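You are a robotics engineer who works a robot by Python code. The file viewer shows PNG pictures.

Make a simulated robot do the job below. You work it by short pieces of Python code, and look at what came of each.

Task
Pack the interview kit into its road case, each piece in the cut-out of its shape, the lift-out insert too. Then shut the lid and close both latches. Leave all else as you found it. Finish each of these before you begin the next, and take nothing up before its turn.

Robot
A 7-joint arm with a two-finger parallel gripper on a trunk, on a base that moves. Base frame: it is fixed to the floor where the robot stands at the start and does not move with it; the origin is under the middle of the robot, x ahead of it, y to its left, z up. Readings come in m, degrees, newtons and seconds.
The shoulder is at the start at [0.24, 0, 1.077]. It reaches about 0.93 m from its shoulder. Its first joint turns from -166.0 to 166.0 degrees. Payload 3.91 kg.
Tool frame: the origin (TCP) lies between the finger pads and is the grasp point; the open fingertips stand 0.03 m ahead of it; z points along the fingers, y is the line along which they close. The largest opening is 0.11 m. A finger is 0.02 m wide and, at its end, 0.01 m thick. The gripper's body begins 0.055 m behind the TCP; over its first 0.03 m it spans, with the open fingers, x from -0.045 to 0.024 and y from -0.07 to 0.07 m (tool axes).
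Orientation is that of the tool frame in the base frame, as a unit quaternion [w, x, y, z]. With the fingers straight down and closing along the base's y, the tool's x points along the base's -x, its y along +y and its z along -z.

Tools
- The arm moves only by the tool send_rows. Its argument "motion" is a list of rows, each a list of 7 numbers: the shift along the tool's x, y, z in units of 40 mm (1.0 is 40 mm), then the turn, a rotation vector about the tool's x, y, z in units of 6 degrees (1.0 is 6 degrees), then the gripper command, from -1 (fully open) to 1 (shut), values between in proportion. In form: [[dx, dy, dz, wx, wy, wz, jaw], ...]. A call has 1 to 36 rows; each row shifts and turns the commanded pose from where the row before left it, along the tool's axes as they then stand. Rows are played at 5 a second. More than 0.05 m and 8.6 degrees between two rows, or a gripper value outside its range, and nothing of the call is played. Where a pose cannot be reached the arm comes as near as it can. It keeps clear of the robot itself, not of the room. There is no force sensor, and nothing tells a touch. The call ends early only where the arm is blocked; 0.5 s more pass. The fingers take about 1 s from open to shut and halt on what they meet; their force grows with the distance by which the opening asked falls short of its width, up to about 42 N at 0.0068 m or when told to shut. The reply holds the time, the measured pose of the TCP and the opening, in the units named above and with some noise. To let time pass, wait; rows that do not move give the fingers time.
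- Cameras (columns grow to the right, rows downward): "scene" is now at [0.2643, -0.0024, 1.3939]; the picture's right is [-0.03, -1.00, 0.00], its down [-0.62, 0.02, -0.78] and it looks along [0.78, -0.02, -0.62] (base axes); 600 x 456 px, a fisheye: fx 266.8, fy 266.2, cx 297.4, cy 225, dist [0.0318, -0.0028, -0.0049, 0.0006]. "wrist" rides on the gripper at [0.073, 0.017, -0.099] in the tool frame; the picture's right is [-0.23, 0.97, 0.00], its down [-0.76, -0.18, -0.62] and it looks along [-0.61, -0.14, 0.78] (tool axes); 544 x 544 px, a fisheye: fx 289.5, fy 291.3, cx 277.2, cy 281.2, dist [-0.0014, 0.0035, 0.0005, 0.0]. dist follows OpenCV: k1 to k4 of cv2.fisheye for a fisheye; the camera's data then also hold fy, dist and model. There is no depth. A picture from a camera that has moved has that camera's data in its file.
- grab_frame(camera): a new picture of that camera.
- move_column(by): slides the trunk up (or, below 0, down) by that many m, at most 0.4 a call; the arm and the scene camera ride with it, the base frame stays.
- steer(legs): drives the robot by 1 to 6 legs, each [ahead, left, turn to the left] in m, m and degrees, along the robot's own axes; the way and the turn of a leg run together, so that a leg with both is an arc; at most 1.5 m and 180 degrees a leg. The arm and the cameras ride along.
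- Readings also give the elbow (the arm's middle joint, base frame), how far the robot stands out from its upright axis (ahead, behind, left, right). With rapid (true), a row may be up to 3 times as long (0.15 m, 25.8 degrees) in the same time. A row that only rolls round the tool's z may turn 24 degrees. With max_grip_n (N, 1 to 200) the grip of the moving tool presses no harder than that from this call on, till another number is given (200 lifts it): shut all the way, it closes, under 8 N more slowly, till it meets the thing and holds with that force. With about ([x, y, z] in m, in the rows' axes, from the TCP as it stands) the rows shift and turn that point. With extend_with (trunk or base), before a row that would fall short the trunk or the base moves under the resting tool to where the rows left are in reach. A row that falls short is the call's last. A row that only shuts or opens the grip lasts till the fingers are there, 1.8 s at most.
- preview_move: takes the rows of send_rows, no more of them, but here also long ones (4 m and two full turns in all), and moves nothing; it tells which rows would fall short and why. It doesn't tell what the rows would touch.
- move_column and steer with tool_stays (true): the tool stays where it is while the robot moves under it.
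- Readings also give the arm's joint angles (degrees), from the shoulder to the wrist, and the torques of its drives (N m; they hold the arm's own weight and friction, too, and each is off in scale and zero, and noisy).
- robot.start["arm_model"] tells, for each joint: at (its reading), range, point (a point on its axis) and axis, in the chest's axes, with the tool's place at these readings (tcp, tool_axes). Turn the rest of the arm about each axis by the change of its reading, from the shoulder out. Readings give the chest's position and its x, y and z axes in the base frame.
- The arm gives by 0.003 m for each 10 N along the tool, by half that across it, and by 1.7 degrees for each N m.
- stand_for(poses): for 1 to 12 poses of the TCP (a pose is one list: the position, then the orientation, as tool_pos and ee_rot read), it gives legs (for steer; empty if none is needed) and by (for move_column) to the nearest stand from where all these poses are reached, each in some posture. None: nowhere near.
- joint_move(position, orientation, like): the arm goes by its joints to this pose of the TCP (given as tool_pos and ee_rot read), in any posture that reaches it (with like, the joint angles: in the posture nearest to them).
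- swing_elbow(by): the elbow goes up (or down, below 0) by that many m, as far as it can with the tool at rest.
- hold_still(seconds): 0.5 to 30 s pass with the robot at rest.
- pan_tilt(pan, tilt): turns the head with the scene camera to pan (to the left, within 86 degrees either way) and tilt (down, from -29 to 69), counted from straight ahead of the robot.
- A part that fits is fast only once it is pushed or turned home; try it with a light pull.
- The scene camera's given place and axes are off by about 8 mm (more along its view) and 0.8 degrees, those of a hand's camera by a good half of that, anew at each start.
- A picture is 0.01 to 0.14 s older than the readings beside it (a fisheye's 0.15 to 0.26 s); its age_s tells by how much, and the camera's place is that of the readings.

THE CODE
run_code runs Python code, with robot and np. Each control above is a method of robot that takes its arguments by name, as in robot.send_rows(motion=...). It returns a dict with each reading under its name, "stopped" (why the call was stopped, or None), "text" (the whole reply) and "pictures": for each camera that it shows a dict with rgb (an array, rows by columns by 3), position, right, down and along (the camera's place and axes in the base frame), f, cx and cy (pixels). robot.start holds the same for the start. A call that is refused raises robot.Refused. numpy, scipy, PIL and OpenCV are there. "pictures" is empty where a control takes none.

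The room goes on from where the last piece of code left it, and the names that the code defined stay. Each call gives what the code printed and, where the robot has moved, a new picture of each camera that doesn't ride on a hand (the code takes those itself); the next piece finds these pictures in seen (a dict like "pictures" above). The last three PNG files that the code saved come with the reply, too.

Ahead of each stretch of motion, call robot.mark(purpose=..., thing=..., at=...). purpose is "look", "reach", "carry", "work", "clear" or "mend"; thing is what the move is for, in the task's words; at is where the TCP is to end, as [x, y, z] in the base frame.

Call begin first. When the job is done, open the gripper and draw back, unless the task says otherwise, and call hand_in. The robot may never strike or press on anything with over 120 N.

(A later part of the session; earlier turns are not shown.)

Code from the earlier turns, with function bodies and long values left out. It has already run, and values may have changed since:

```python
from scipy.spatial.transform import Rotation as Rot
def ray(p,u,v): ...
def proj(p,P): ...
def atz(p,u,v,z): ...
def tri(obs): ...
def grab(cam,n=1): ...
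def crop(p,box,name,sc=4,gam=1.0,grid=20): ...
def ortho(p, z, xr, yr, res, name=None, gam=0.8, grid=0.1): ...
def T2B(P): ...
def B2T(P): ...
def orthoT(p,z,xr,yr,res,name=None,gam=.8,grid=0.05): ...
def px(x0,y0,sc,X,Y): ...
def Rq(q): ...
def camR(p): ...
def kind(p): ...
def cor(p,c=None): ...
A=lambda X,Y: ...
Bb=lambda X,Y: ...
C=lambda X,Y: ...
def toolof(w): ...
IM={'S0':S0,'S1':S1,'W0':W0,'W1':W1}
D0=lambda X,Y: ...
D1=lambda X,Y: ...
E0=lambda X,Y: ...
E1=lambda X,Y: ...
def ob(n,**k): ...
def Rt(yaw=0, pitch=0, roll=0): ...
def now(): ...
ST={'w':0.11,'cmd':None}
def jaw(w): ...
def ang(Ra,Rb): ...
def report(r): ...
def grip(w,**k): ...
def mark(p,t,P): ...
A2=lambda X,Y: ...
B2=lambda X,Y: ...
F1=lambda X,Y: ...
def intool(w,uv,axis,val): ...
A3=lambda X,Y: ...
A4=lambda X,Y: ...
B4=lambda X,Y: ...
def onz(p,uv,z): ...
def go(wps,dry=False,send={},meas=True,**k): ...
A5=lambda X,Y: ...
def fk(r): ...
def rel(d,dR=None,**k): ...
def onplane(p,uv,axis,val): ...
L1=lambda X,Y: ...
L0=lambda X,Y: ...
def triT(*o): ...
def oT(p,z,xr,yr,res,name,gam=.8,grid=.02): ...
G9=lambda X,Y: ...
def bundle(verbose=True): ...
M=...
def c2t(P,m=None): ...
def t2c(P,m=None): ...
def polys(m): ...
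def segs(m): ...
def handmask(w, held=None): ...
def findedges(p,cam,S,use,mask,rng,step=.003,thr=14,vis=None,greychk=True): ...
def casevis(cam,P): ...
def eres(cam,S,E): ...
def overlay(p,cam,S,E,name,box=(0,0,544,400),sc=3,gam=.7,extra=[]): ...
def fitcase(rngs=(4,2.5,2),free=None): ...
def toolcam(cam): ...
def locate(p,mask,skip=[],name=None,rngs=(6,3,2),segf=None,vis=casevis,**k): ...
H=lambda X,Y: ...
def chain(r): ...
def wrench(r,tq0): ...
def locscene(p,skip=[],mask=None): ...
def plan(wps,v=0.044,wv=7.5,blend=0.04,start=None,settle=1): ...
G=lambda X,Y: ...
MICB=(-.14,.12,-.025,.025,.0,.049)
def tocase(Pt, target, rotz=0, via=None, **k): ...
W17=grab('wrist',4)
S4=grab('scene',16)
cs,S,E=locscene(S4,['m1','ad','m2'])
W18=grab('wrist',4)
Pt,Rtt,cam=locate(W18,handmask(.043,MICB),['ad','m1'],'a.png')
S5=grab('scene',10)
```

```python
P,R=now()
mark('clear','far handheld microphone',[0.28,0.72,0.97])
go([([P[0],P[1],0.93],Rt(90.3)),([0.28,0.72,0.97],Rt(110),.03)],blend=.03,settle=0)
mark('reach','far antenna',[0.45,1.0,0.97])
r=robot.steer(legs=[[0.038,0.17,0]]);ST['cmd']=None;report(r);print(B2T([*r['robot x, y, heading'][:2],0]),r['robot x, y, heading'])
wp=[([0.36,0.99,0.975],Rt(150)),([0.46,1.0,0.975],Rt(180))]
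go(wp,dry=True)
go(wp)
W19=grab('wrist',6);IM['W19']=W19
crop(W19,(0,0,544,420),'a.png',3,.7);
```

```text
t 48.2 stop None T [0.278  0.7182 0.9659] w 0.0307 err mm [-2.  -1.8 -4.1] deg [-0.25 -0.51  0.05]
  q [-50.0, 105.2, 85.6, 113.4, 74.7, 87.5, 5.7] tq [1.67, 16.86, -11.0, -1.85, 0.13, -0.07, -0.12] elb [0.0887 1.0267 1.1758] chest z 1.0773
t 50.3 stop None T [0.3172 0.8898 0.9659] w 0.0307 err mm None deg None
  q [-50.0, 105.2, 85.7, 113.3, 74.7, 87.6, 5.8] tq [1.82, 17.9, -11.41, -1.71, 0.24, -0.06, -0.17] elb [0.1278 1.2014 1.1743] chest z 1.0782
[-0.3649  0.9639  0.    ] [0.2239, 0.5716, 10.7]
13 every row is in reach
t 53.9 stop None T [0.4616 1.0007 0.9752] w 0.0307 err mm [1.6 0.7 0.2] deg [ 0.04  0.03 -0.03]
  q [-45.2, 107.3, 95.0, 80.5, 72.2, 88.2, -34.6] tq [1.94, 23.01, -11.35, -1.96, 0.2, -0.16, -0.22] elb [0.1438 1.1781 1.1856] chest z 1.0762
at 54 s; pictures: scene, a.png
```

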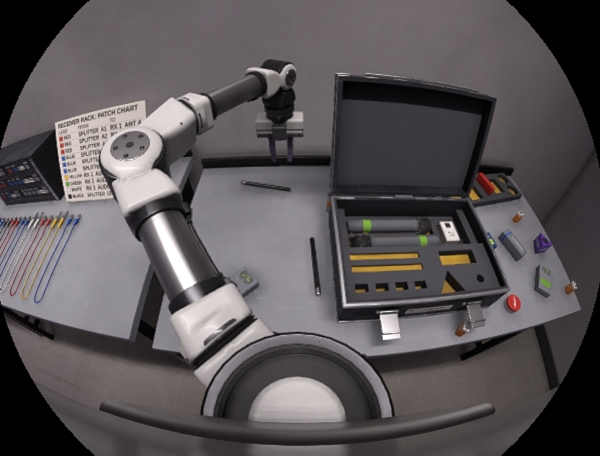

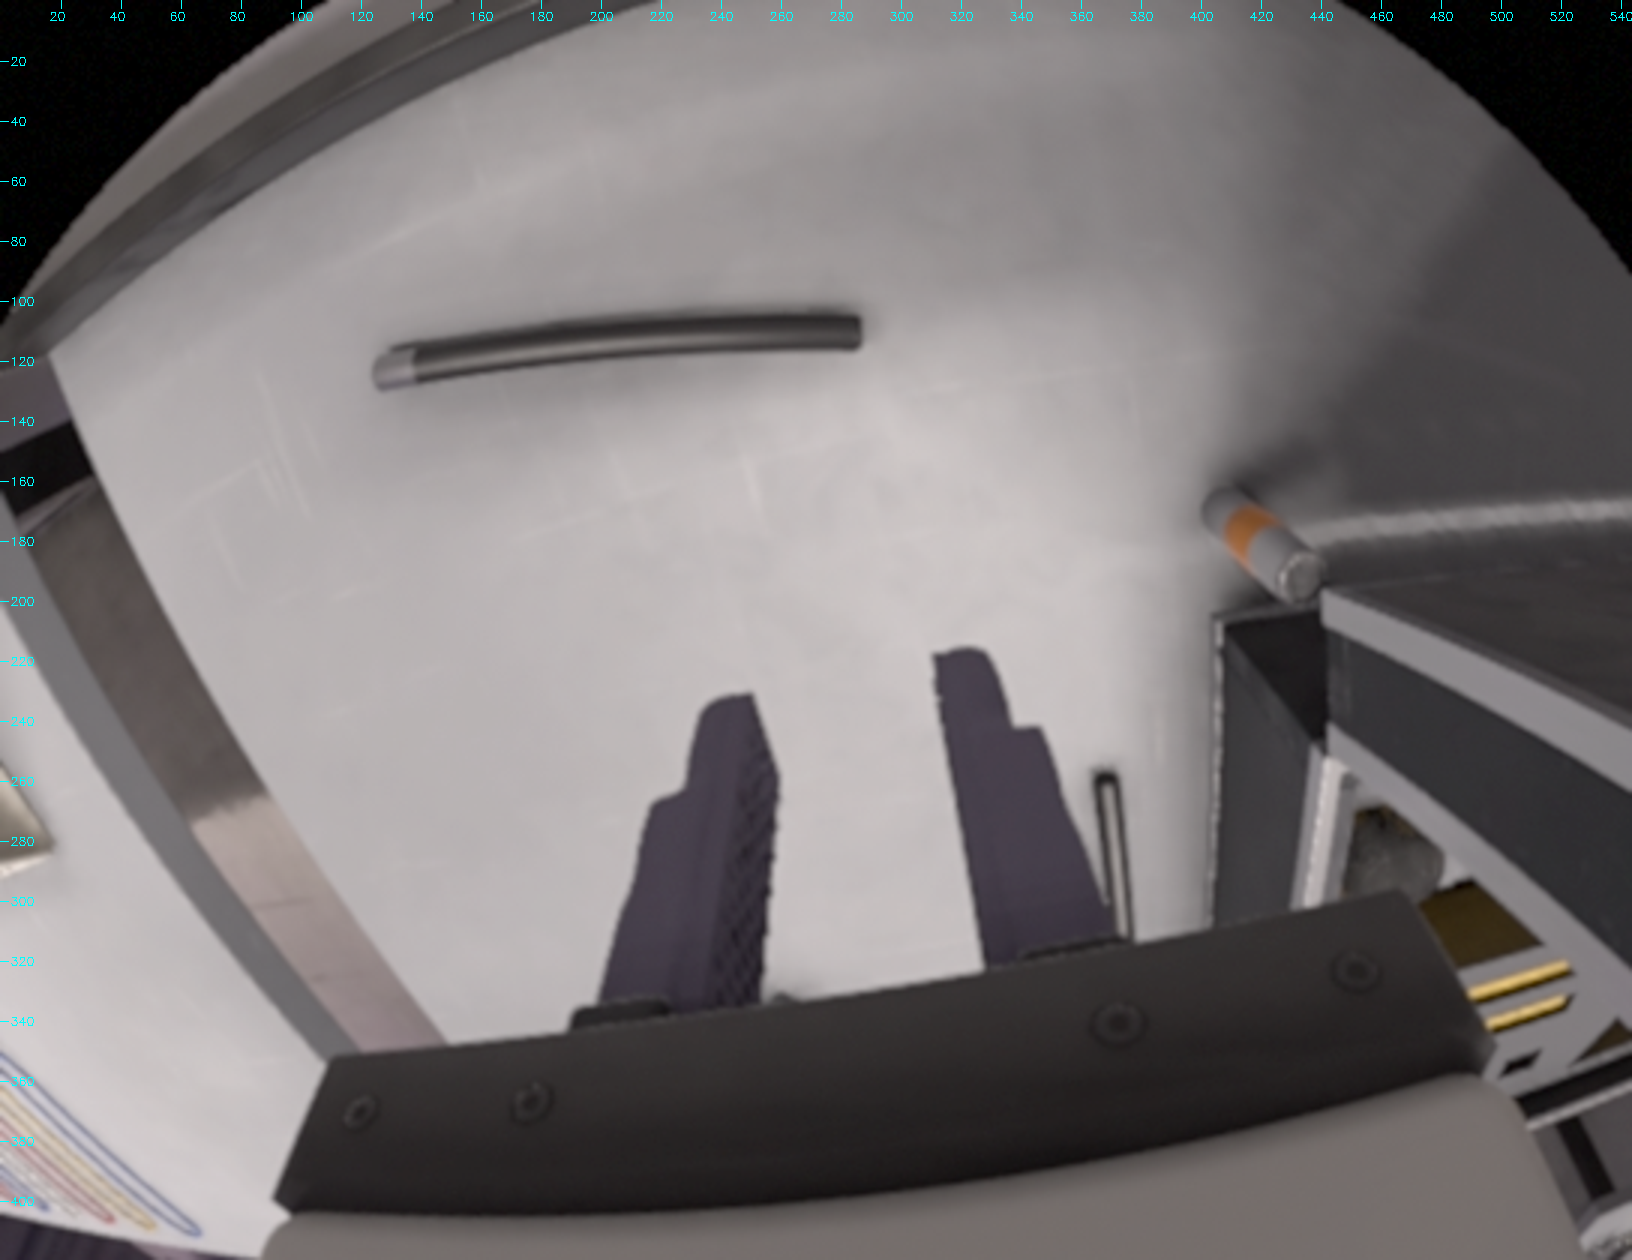

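```python
oT(W19,.777,(.3,.7),(.35,1.2),.0007,'a.png',.55,.05)
crop(W19,(385,135,475,225),'b.png',10,.7,10);
oT(W19,.783,(.48,.58),(.96,1.18),.0002,'c.png',.8,.02);
```

```text
at 54 s; pictures: a.png, b.png, c.png
```

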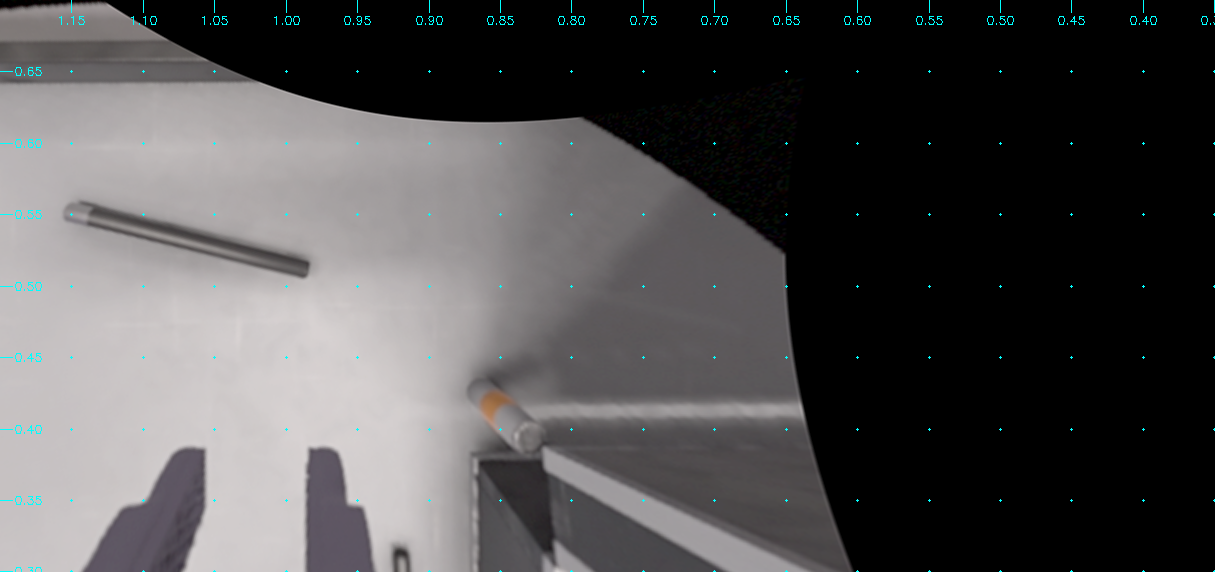

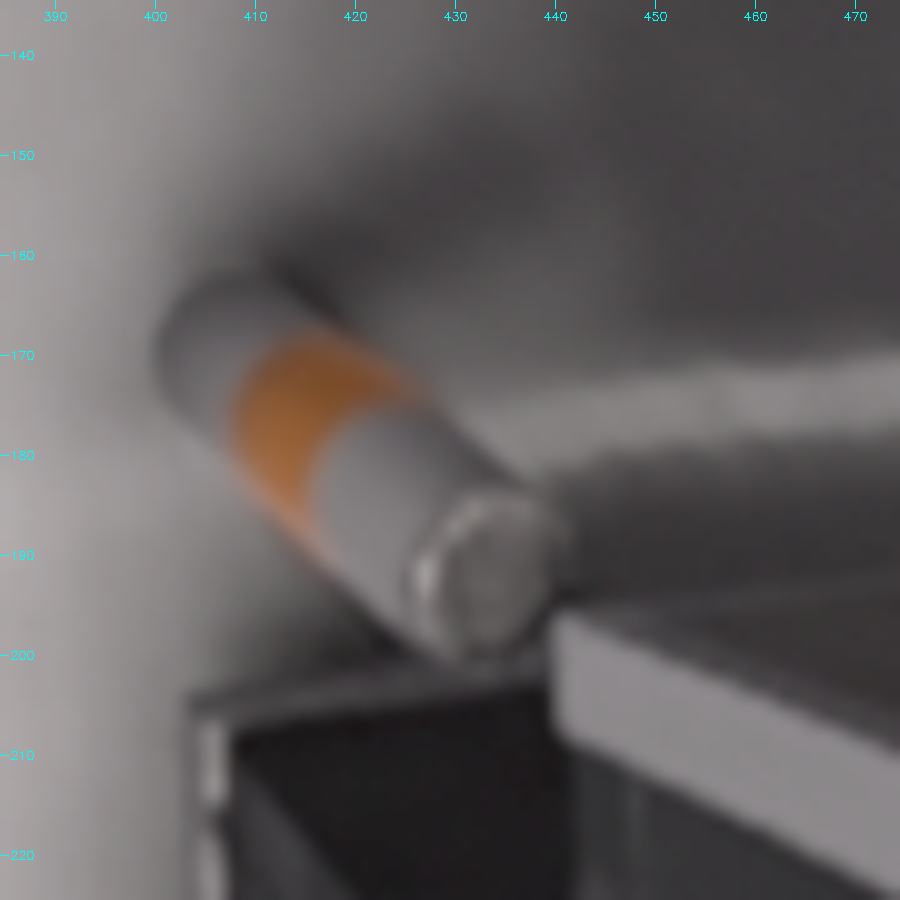

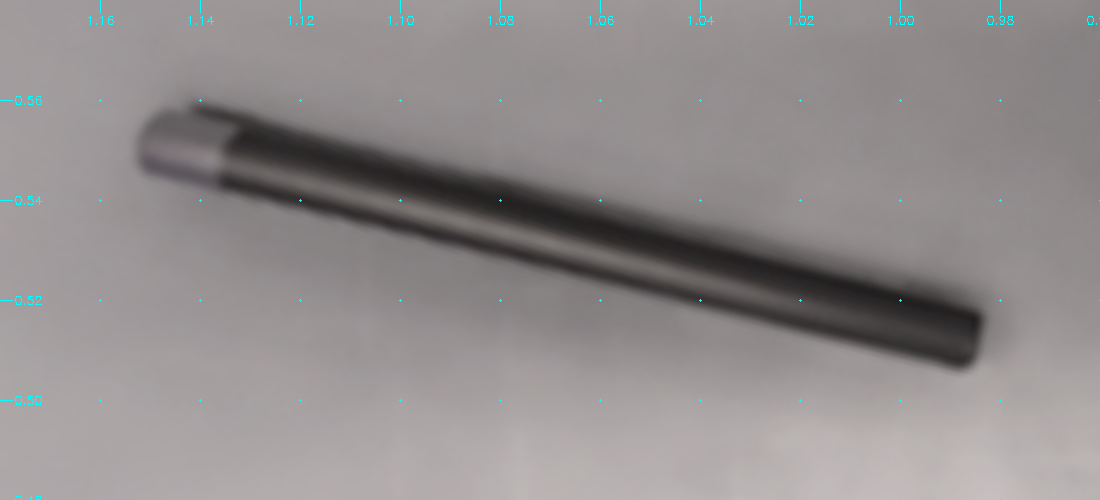

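```python
wp=[([0.532,1.0672,0.87],Rt(76.4),.035)]
go(wp+[([0.532,1.0672,0.809],)],dry=True)
mark('reach','far antenna',[0.532,1.0672,0.809])
go(wp)
W20=grab('wrist',6);IM['W20']=W20
oT(W20,.783,(.48,.58),(.96,1.18),.0002,'c.png',.8,.02);
```

```text
19 every row is in reach
t 57.4 stop None T [0.5309 1.066  0.8695] w 0.0354 err mm [-1.1 -1.2 -0.5] deg [ 0.2   0.07 -0.12]
  q [-38.4, 93.6, 97.0, 58.1, 83.5, 86.0, 83.9] tq [1.8, 27.39, -9.76, -0.23, 0.27, 0.04, -0.2] elb [0.1808 1.1533 1.094 ] chest z 1.0762
at 57 s; pictures: scene, c.png
```

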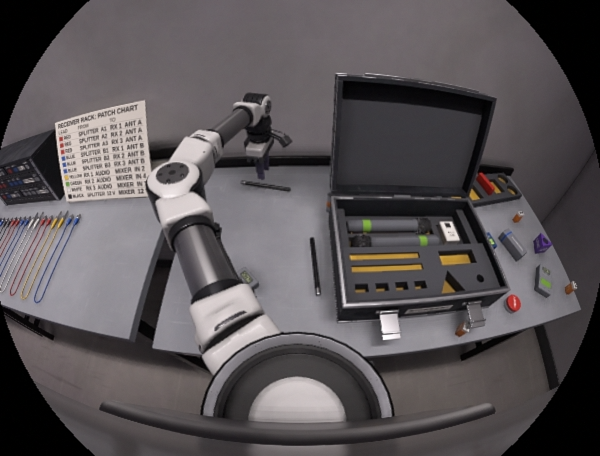

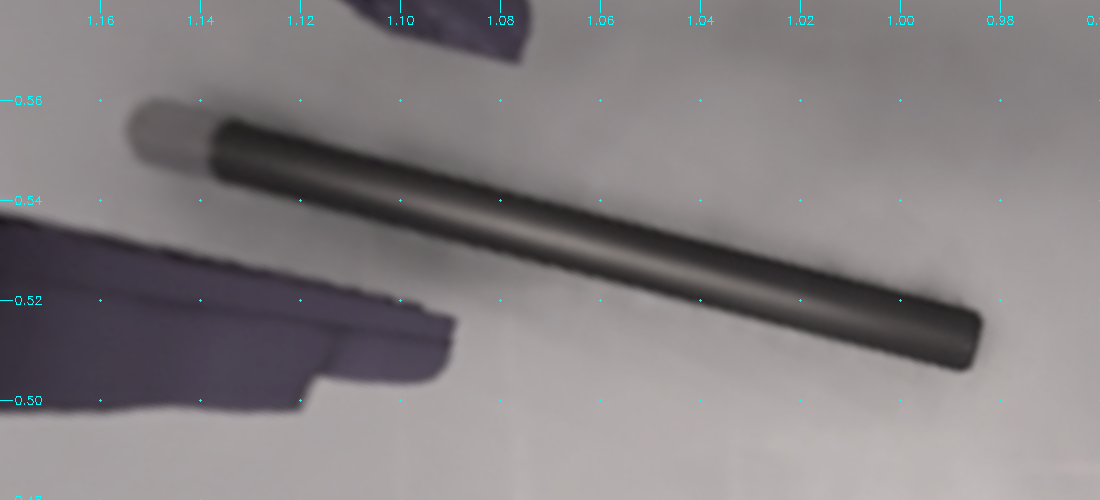

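```python
go([([0.5327,1.0671,0.8093],Rt(75.8))],v=.028,settle=0)
grip(0)
W21=grab('wrist',4);IM['W21']=W21
crop(W21,(180,30,380,350),'a.png',4,.8);
```

```text
t 58.5 stop None T [0.5328 1.0682 0.8099] w 0.0354 err mm [0.1 1.1 0.6] deg [-0.21  0.03  0.16]
  q [-37.7, 88.8, 99.2, 56.3, 85.6, 81.6, 85.3] tq [1.98, 26.03, -9.37, -0.42, 0.19, 0.06, -0.18] elb [0.1849 1.1508 1.0638] chest z 1.0763
t 59.2 stop None T [0.5327 1.0682 0.8099] w 0.0123 err mm [-0.   1.1  0.6] deg [-0.14  0.03  0.16]
  q [-37.7, 88.9, 99.3, 56.3, 85.6, 81.6, 85.3] tq [1.19, 25.6, -9.11, 0.78, 0.17, -0.23, -0.21] elb [0.1826 1.1503 1.0647] chest z 1.0763
at 59 s; pictures: scene, a.png
```

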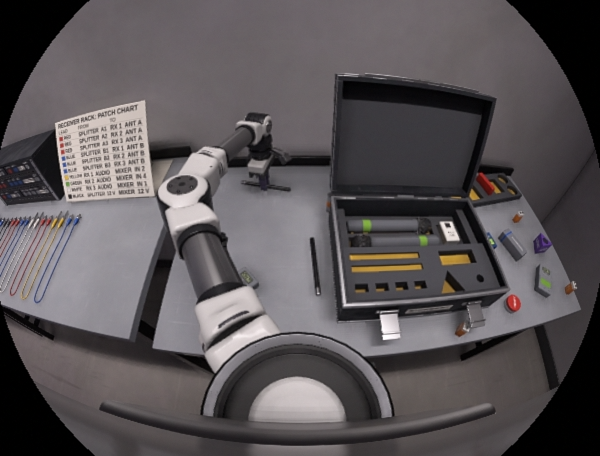

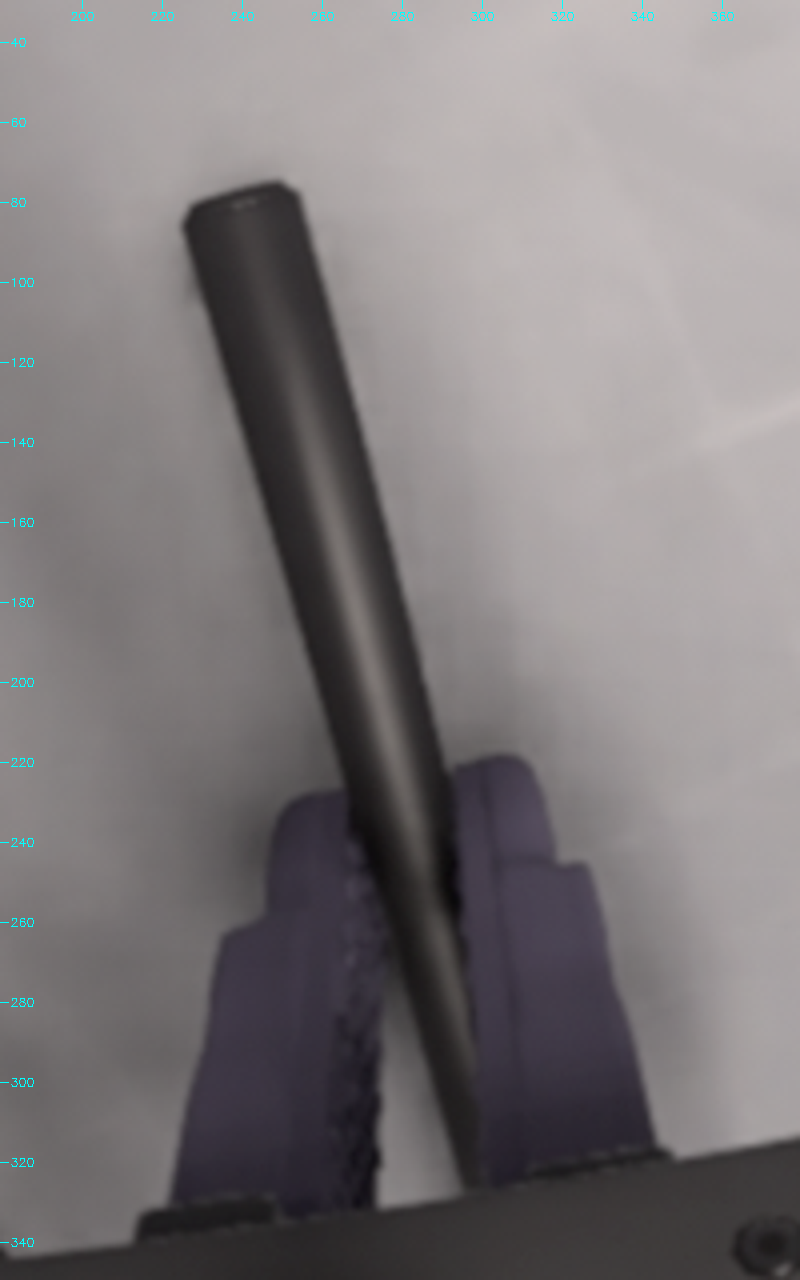

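```python
G=lambda X,Y:px(180,30,4,X,Y)
for XY in [(183,222),(303,197),(238,189),(345,785),(448,765),(465,1190)]: print(XY,intool(W21,G(*XY),2,.0268))
xe=intool(W21,G(238,189),2,.0268)[0];vt=(M['anb0']+M['anb1'])/2+xe-.0848;tg=c2t([M['an2'],vt,0.905]);print(tg)
P,R=now()
wp=[([P[0],P[1],0.86],R),([0.32,1.02,0.945],Rt(85)),([tg[0],tg[1]+.01,0.945],Rt(90.3)),(tg,Rt(90.3))]
go(wp,dry=True)
mark('carry','far antenna',tg)
go(wp,blend=.03)
W22=grab('wrist',4);IM['W22']=W22
ANH=(-.09,.09,-.007,.007,.02,.034)
Pt,Rtt,cam=locate(W22,handmask(.0123,ANH),['ad','m1','m2'],'a.png')
```

```text
(183, 222) [ 0.0834 -0.0067  0.0268]
(303, 197) [0.0825 0.0062 0.0268]
(238, 189) [ 0.0852 -0.0002  0.0268]
(345, 785) [ 0.0123 -0.0071  0.0268]
(448, 765) [0.0121 0.0062 0.0268]
(465, 1190) [-0.0643 -0.0066  0.0268]
[0.208  0.7553 0.905 ]
17 every row is in reach
t 62.9 stop None T [0.2067 0.7543 0.9031] w 0.0123 err mm [-1.3 -0.9 -1.9] deg [ 0.09 -0.11 -0.22]
  q [-31.4, 107.8, 94.0, 125.7, 77.7, 76.8, -2.7] tq [1.25, 15.33, -11.05, -1.24, 0.19, -0.14, -0.15] elb [0.1901 1.1059 1.185 ] chest z 1.0762
locate n 179 mad 0.20 jit [-0.6  0.1 -0.9 -0.5 -0.8  0.8] tool(case) [0.2077 0.7539 0.9039] rot [89.75 -0.13  0.11]
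at 63 s; pictures: scene, a.png
```

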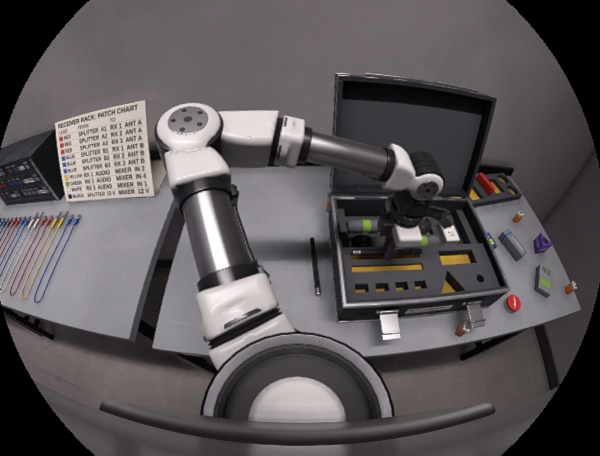

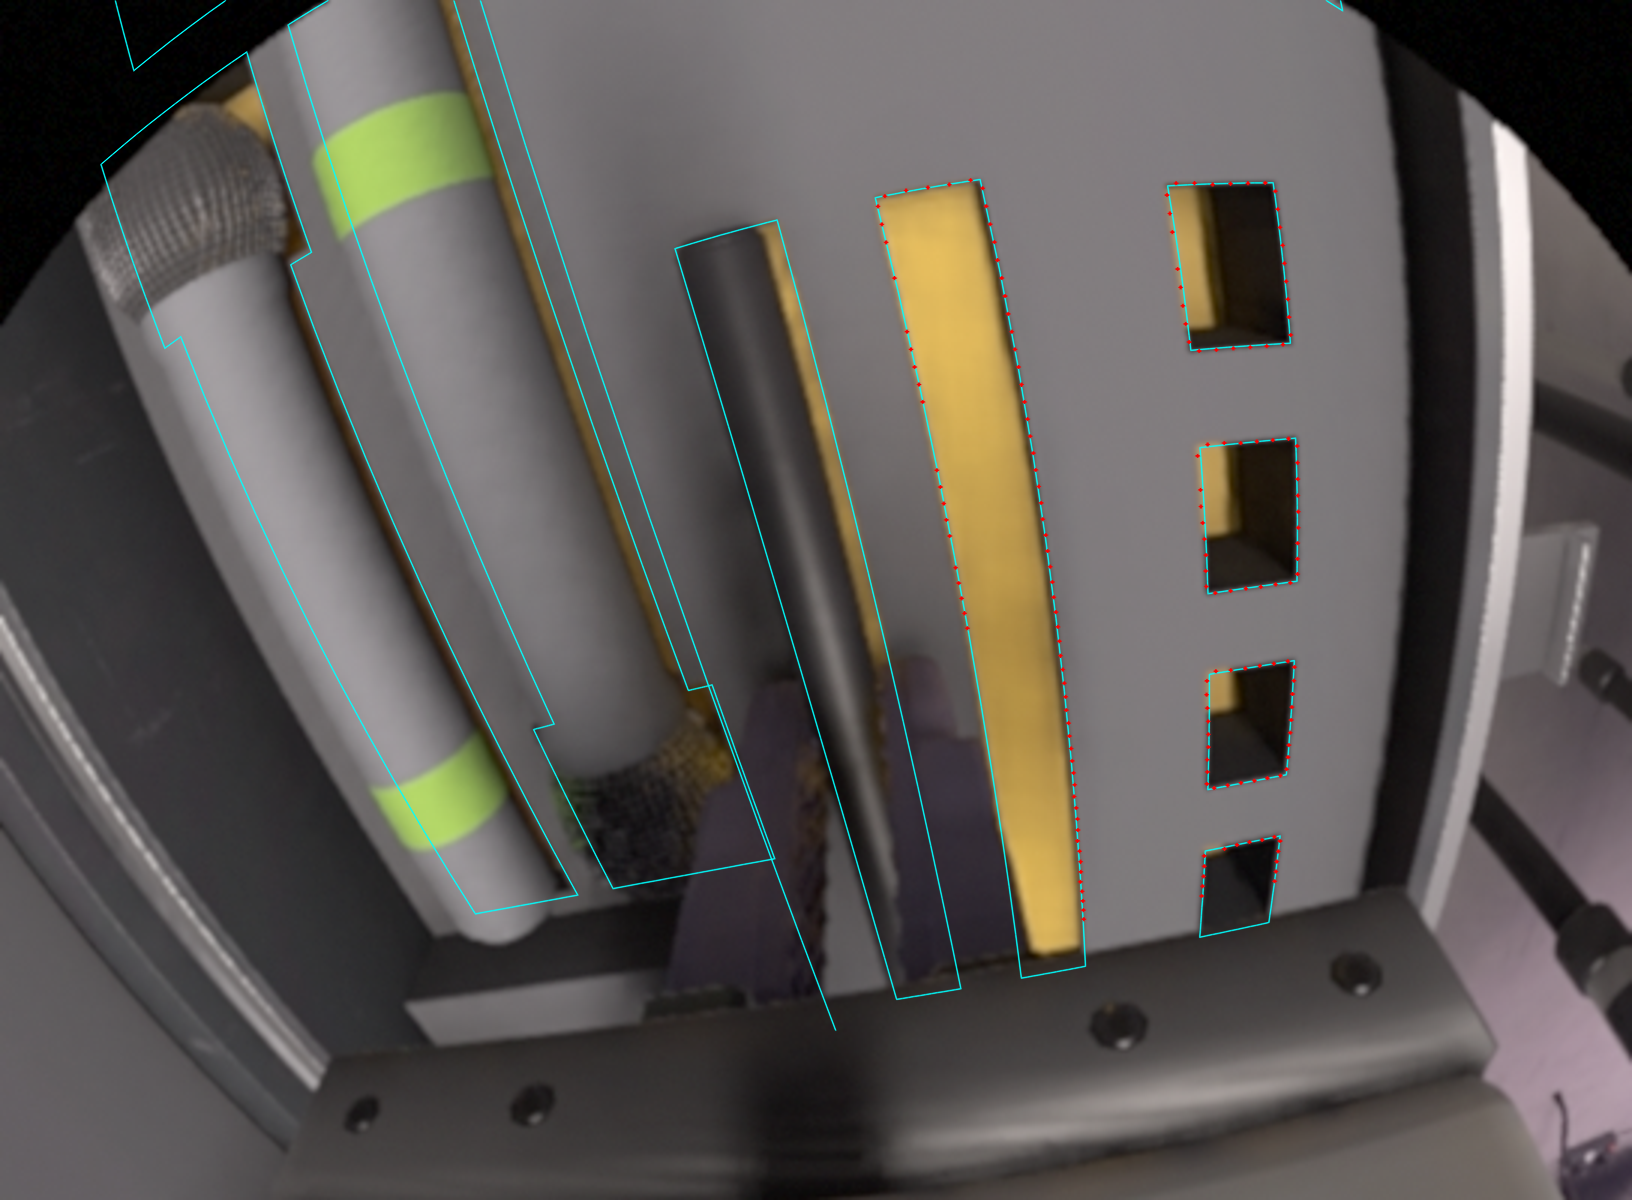

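```python
tocase(Pt,[.2081,.7554,.8932],rotz=.25,via=.2,v=.008,blend=.002)
W23=grab('wrist',4);IM['W23']=W23
Pt,Rtt,cam=locate(W23,handmask(.0123,ANH),['ad','m1','m2'])
crop(W23,(190,40,380,350),'a.png',4,.7);
```

```text
t 63.6 stop None T [0.2069 0.7559 0.8962] w 0.0123 err mm [-0.1  0.1  3.8] deg [-0.17  0.06  0.27]
  q [-31.5, 107.2, 95.2, 126.0, 78.9, 76.0, -3.2] tq [1.76, 14.84, -9.03, -0.61, 0.16, 0.02, -0.18] elb [0.1905 1.1081 1.1827] chest z 1.0764
locate n 175 mad 0.20 jit [-0.4 -0.7  0.5 -1.8 -1.4  0.6] tool(case) [0.2079 0.7559 0.8955] rot [90.25 -0.11  0.02]
at 64 s; pictures: scene, a.png
```

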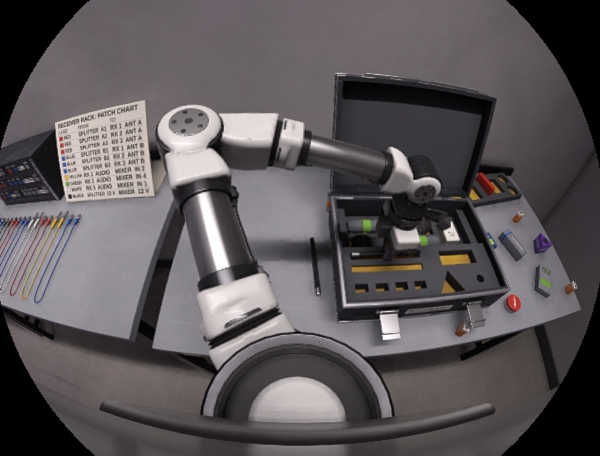

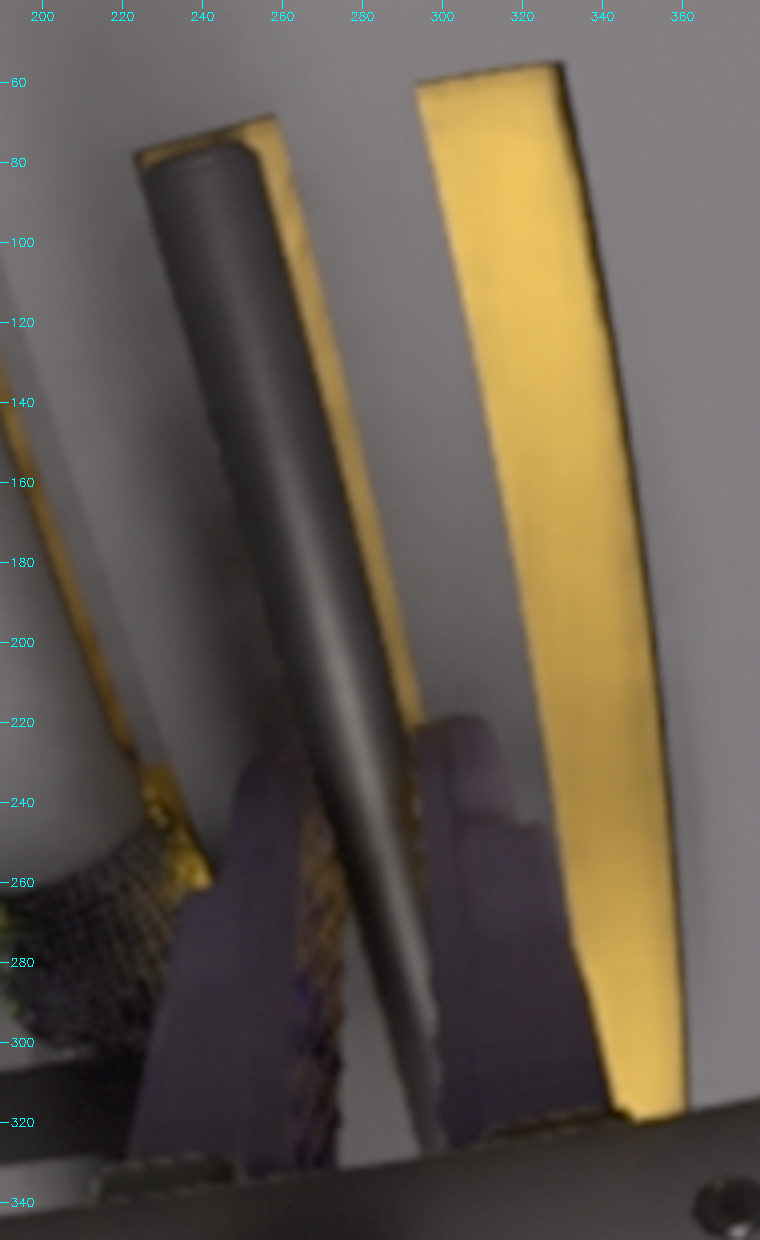

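```python
rel([0,-.0004,-.0025],settle=0)
mark('clear','far antenna',[0.208,0.755,0.893])
grip(0.022)
W24=grab('wrist',4);IM['W24']=W24
Pt,Rtt,cam=locate(W24,handmask(.022,ANH),['ad','m1','m2'])
crop(W24,(190,40,380,350),'a.png',4,.7);
for uv in [(110,351.5),(470,297),(91,398),(498,349),(69,475),(537,440)]: print(uv,intool(W24,uv,0,.024))
S6=grab('scene',8);crop(S6,(300,190,480,330),'b.png',7,.7,10);
```

```text
t 63.9 stop None T [0.207  0.756  0.8962] w 0.0123 err mm [0.  0.5 2.5] deg [-0.   -0.02  0.  ]
  q [-31.5, 107.2, 95.2, 126.0, 78.9, 76.0, -3.3] tq [2.28, 13.17, -7.04, -0.27, 0.18, -0.43, -0.12] elb [0.1905 1.1081 1.1827] chest z 1.0764
t 64.7 stop None T [0.2089 0.7561 0.8955] w 0.0217 err mm [1.9 0.6 1.8] deg [ 0.07 -0.24 -0.06]
  q [-31.5, 107.1, 95.2, 125.7, 79.1, 76.0, -3.1] tq [2.68, 12.71, -6.87, 2.98, -1.17, -0.46, -0.18] elb [0.1905 1.1081 1.1827] chest z 1.0763
locate n 197 mad 0.14 jit [-0.7 -0.4  0.4 -0.3 -1.  -0.2] tool(case) [0.2101 0.756  0.8949] rot [90.24 -0.34 -0.  ]
(110, 351.5) [ 0.024  -0.0531 -0.0549]
(470, 297) [ 0.024   0.0538 -0.0558]
(91, 398) [ 0.024  -0.0529 -0.0725]
(498, 349) [ 0.024   0.053  -0.0732]
(69, 475) [ 0.024  -0.0511 -0.0965]
(537, 440) [ 0.024   0.0522 -0.096 ]
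at 65 s; pictures: scene, a.png, b.png
```

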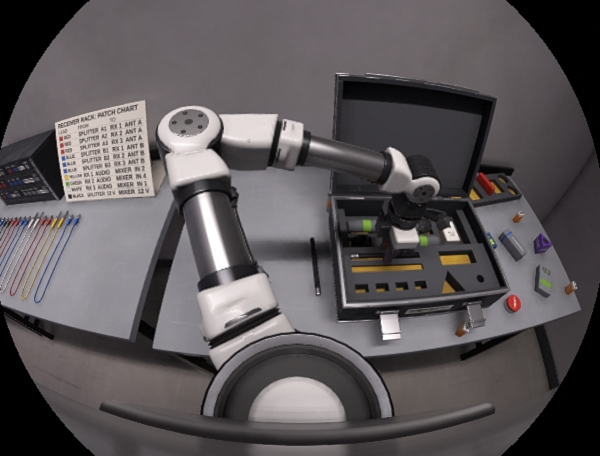

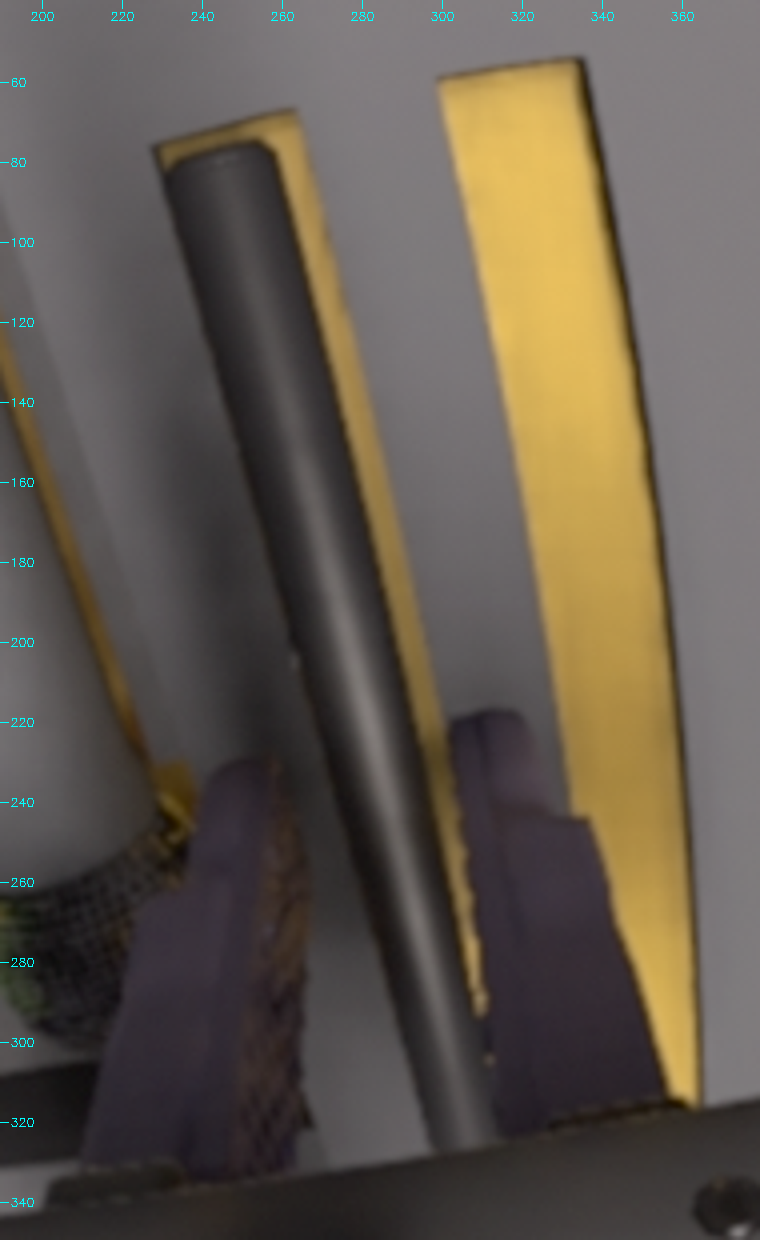

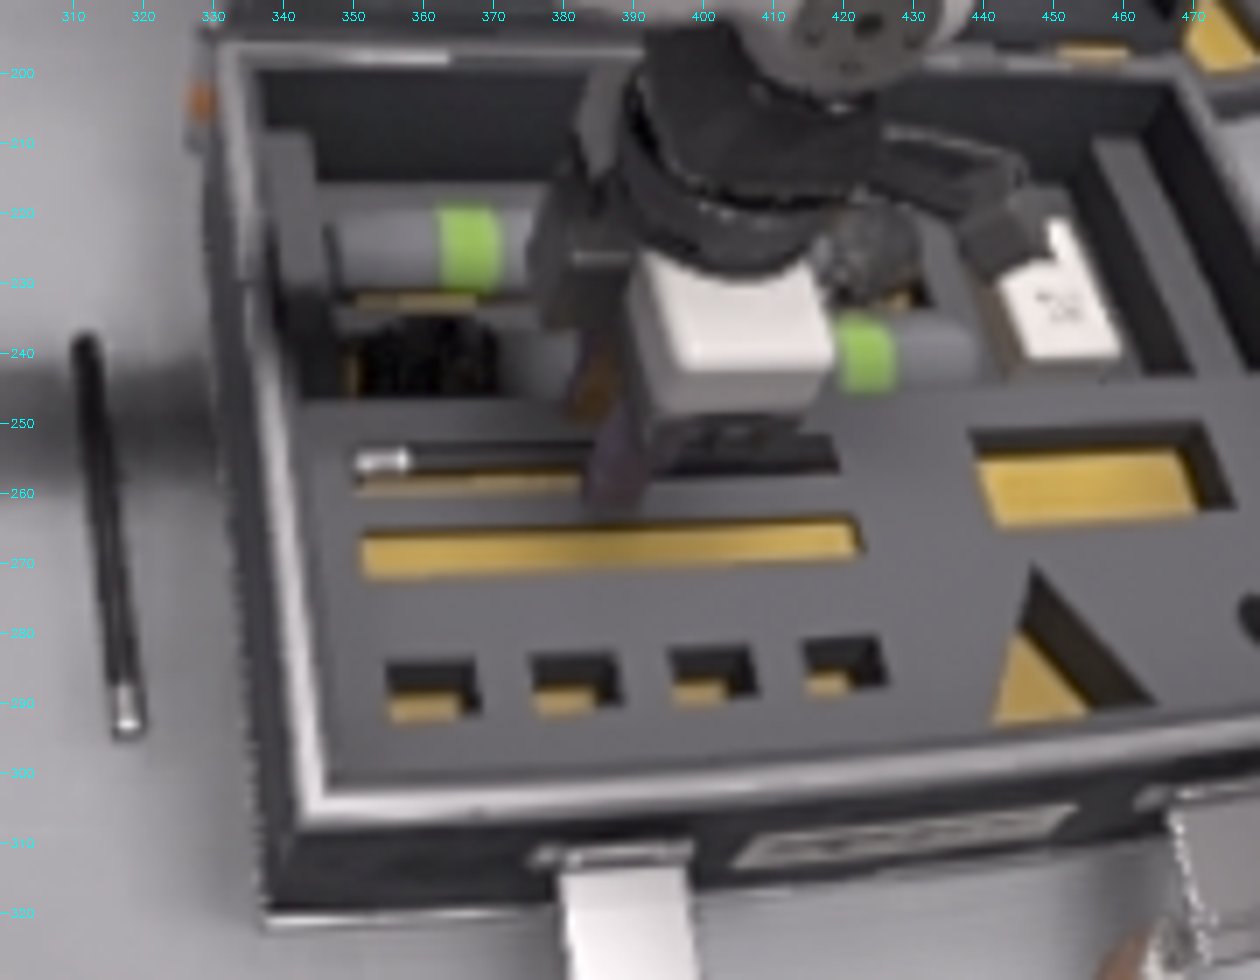

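```python
TIP=.034;ZT=.777
P,R=now()
mark('reach','near antenna',[0.2337,0.9335,0.86])
wp=[([P[0],P[1],0.945],Rt(90.3),.022),([0.2337,0.9335,0.945],Rt(3.4),.052),([0.2337,0.9335,0.865],)]
go(wp,blend=.025)
W25=grab('wrist',5);IM['W25']=W25
Pt,Rtt,cam=locate(W25,handmask(.052),['ad','m1','m2','an2'],'a.png')
orthoT(cam,.783,(.12,.35),(.85,.97),.0002,'c.png',.8,.02);
```

```text
t 68.4 stop None T [0.2302 0.934  0.8612] w 0.052 err mm [-3.5  0.5 -3.8] deg [ 0.17  0.41 -0.21]
  q [-61.9, 92.6, 93.4, 131.9, 90.1, 85.9, 106.4] tq [1.86, 15.24, -10.61, 0.52, 0.2, -0.19, -0.15] elb [0.0783 1.2623 1.0932] chest z 1.079
locate n 72 mad 0.10 jit [ 0.9  2.1 -0.9  1.2  0.3 -2.4] tool(case) [0.2326 0.9347 0.8632] rot [3.05 0.49 0.11]
at 68 s; pictures: scene, a.png, c.png
```

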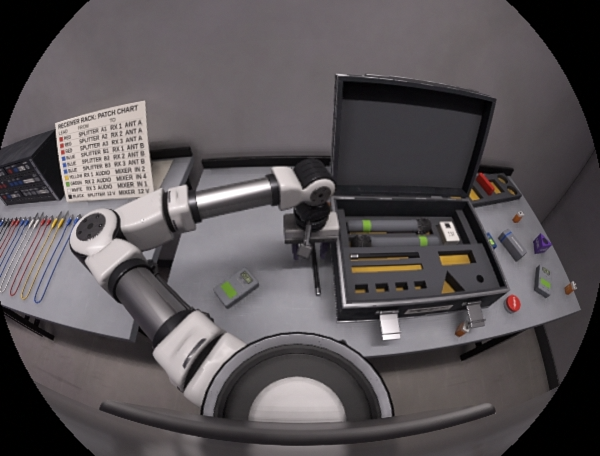

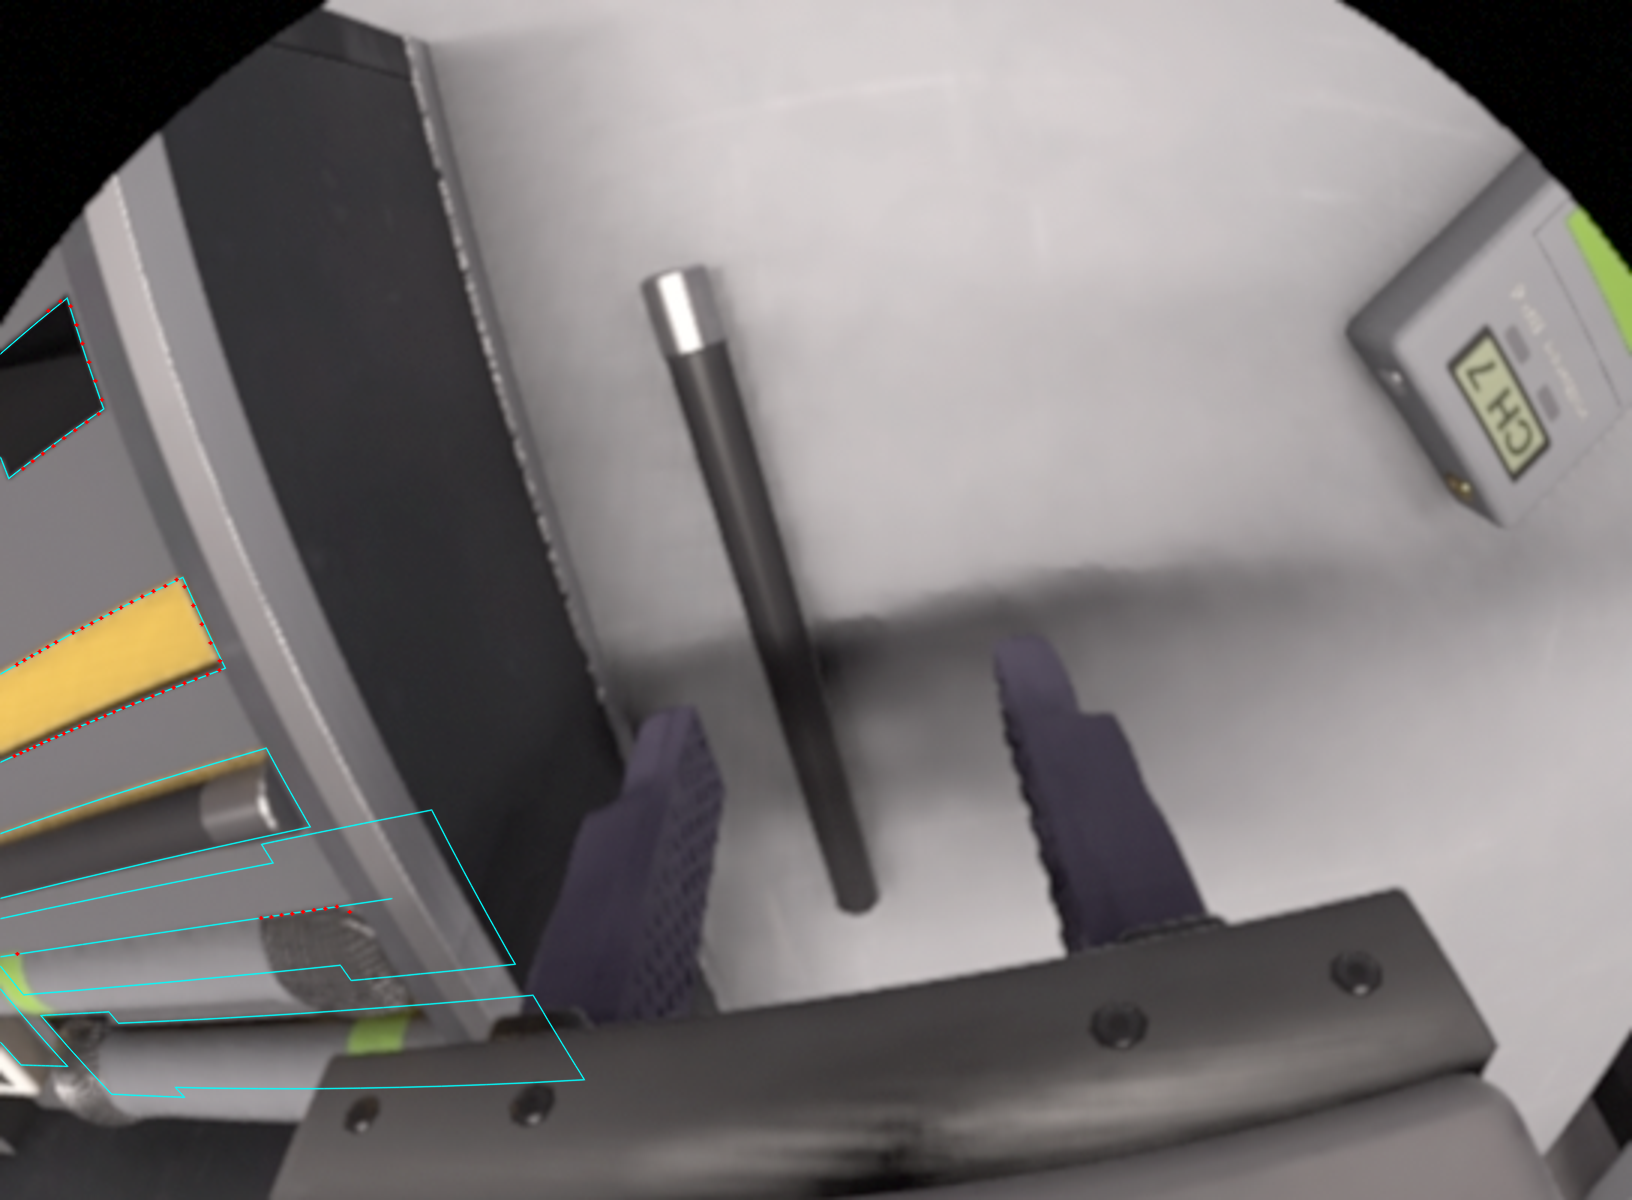

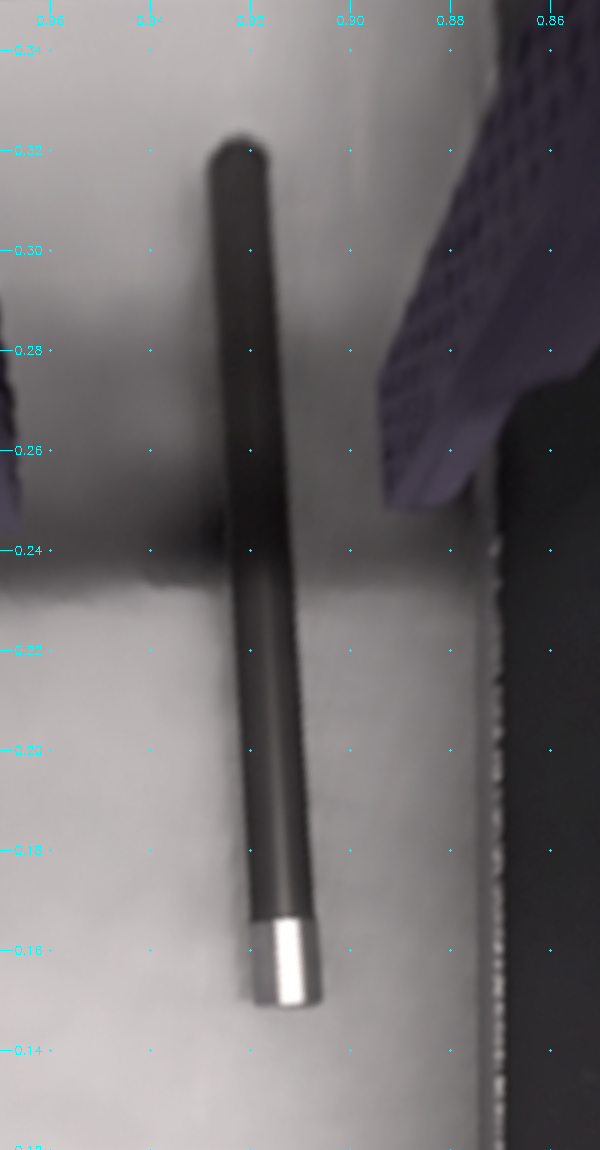

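```python
P,R=now();d=np.array([0.2334,0.9335,0.8125])-Pt
go([(P+d,Rot.from_euler('y',-.4,degrees=True).as_matrix()@R,.058)],v=.025,settle=0)
grip(0,max_grip_n=30)
W26=grab('wrist',4);IM['W26']=W26
crop(W26,(180,30,380,350),'a.png',4,.8);
```

```text
t 69.5 stop None T [0.2327 0.9323 0.8107] w 0.0581 err mm [ 0.4 -0.5  0.1] deg [-0.05 -0.12  0.  ]
  q [-61.0, 89.4, 100.9, 130.6, 97.7, 82.1, 106.1] tq [2.39, 14.17, -8.79, 0.9, 0.45, -0.43, -0.19] elb [0.0835 1.2552 1.0662] chest z 1.0792
t 72.2 stop None T [0.2341 0.9326 0.8102] w 0.0124 err mm [ 1.8 -0.2 -0.4] deg [-0.03  0.07  0.15]
  q [-61.0, 87.8, 101.3, 130.2, 99.1, 82.9, 106.3] tq [1.74, 15.17, -9.45, 2.33, 0.22, -0.17, -0.2] elb [0.0843 1.2565 1.0664] chest z 1.0857
at 72 s; pictures: scene, a.png
```

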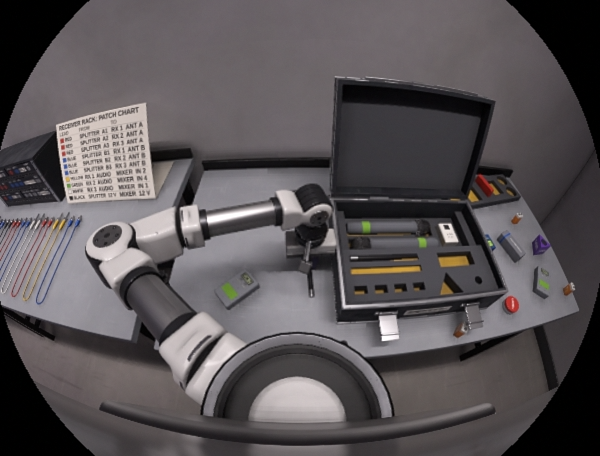

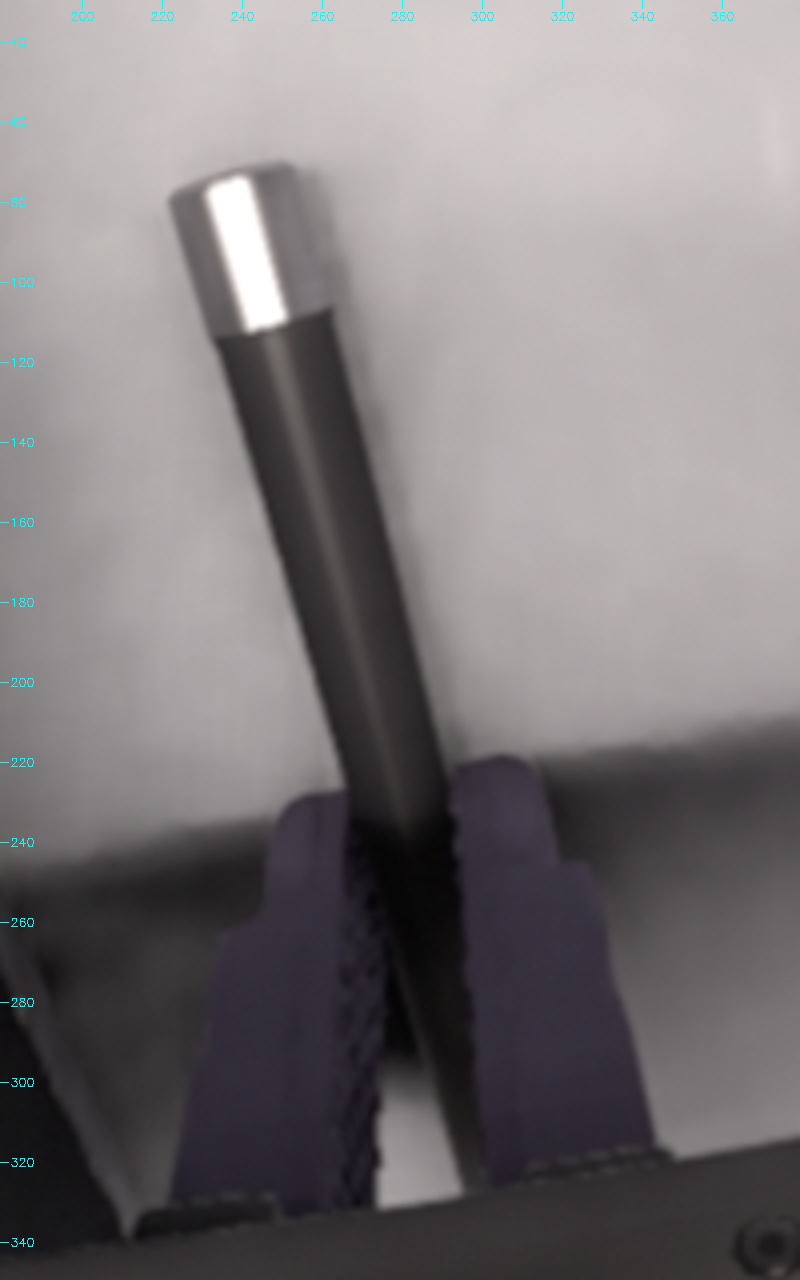

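```python
pts=[intool(W26,G(*XY),2,.027) for XY in [(168,200),(293,160),(216,342),(333,309),(463,1190)]];print(np.array(pts))
xe=(pts[0][0]+pts[1][0])/2;vt=(M['anb0']+M['anb1'])/2+xe-.0847;tg=c2t([M['an1'],vt,0.905]);print(tg,vt)
P,R=now()
wp=[([P[0],P[1]+.003,0.945],R),([tg[0],tg[1],0.945],Rt(90.3)),(tg,Rt(90.3))]
mark('carry','near antenna',tg)
go(wp,blend=.02)
W27=grab('wrist',4);IM['W27']=W27
Pt,Rtt,cam=locate(W27,handmask(.0123,ANH),['ad','m1','m2','an2'],'a.png')
```

```text
[[ 0.0863 -0.0076  0.027 ]
 [ 0.0868  0.0062  0.027 ]
 [ 0.0693 -0.007   0.027 ]
 [ 0.0695  0.0061  0.027 ]
 [-0.0645 -0.007   0.027 ]]
[0.176  0.7565 0.905 ] 0.7567600941436206
t 76.1 stop None T [0.1754 0.7565 0.9043] w 0.0124 err mm [-0.6 -0.1 -0.7] deg [-0.2  -0.18 -0.23]
  q [-32.2, 104.8, 91.3, 131.1, 79.9, 79.2, -8.3] tq [1.03, 15.41, -11.14, -0.96, 0.24, -0.2, -0.17] elb [0.1905 1.1157 1.1672] chest z 1.0768
locate n 158 mad 0.17 jit [ 0.4  1.3 -1.9 -0.8 -0.7 -2.5] tool(case) [0.1755 0.7567 0.9066] rot [89.89 -0.3  -0.18]
at 76 s; pictures: scene, a.png
```

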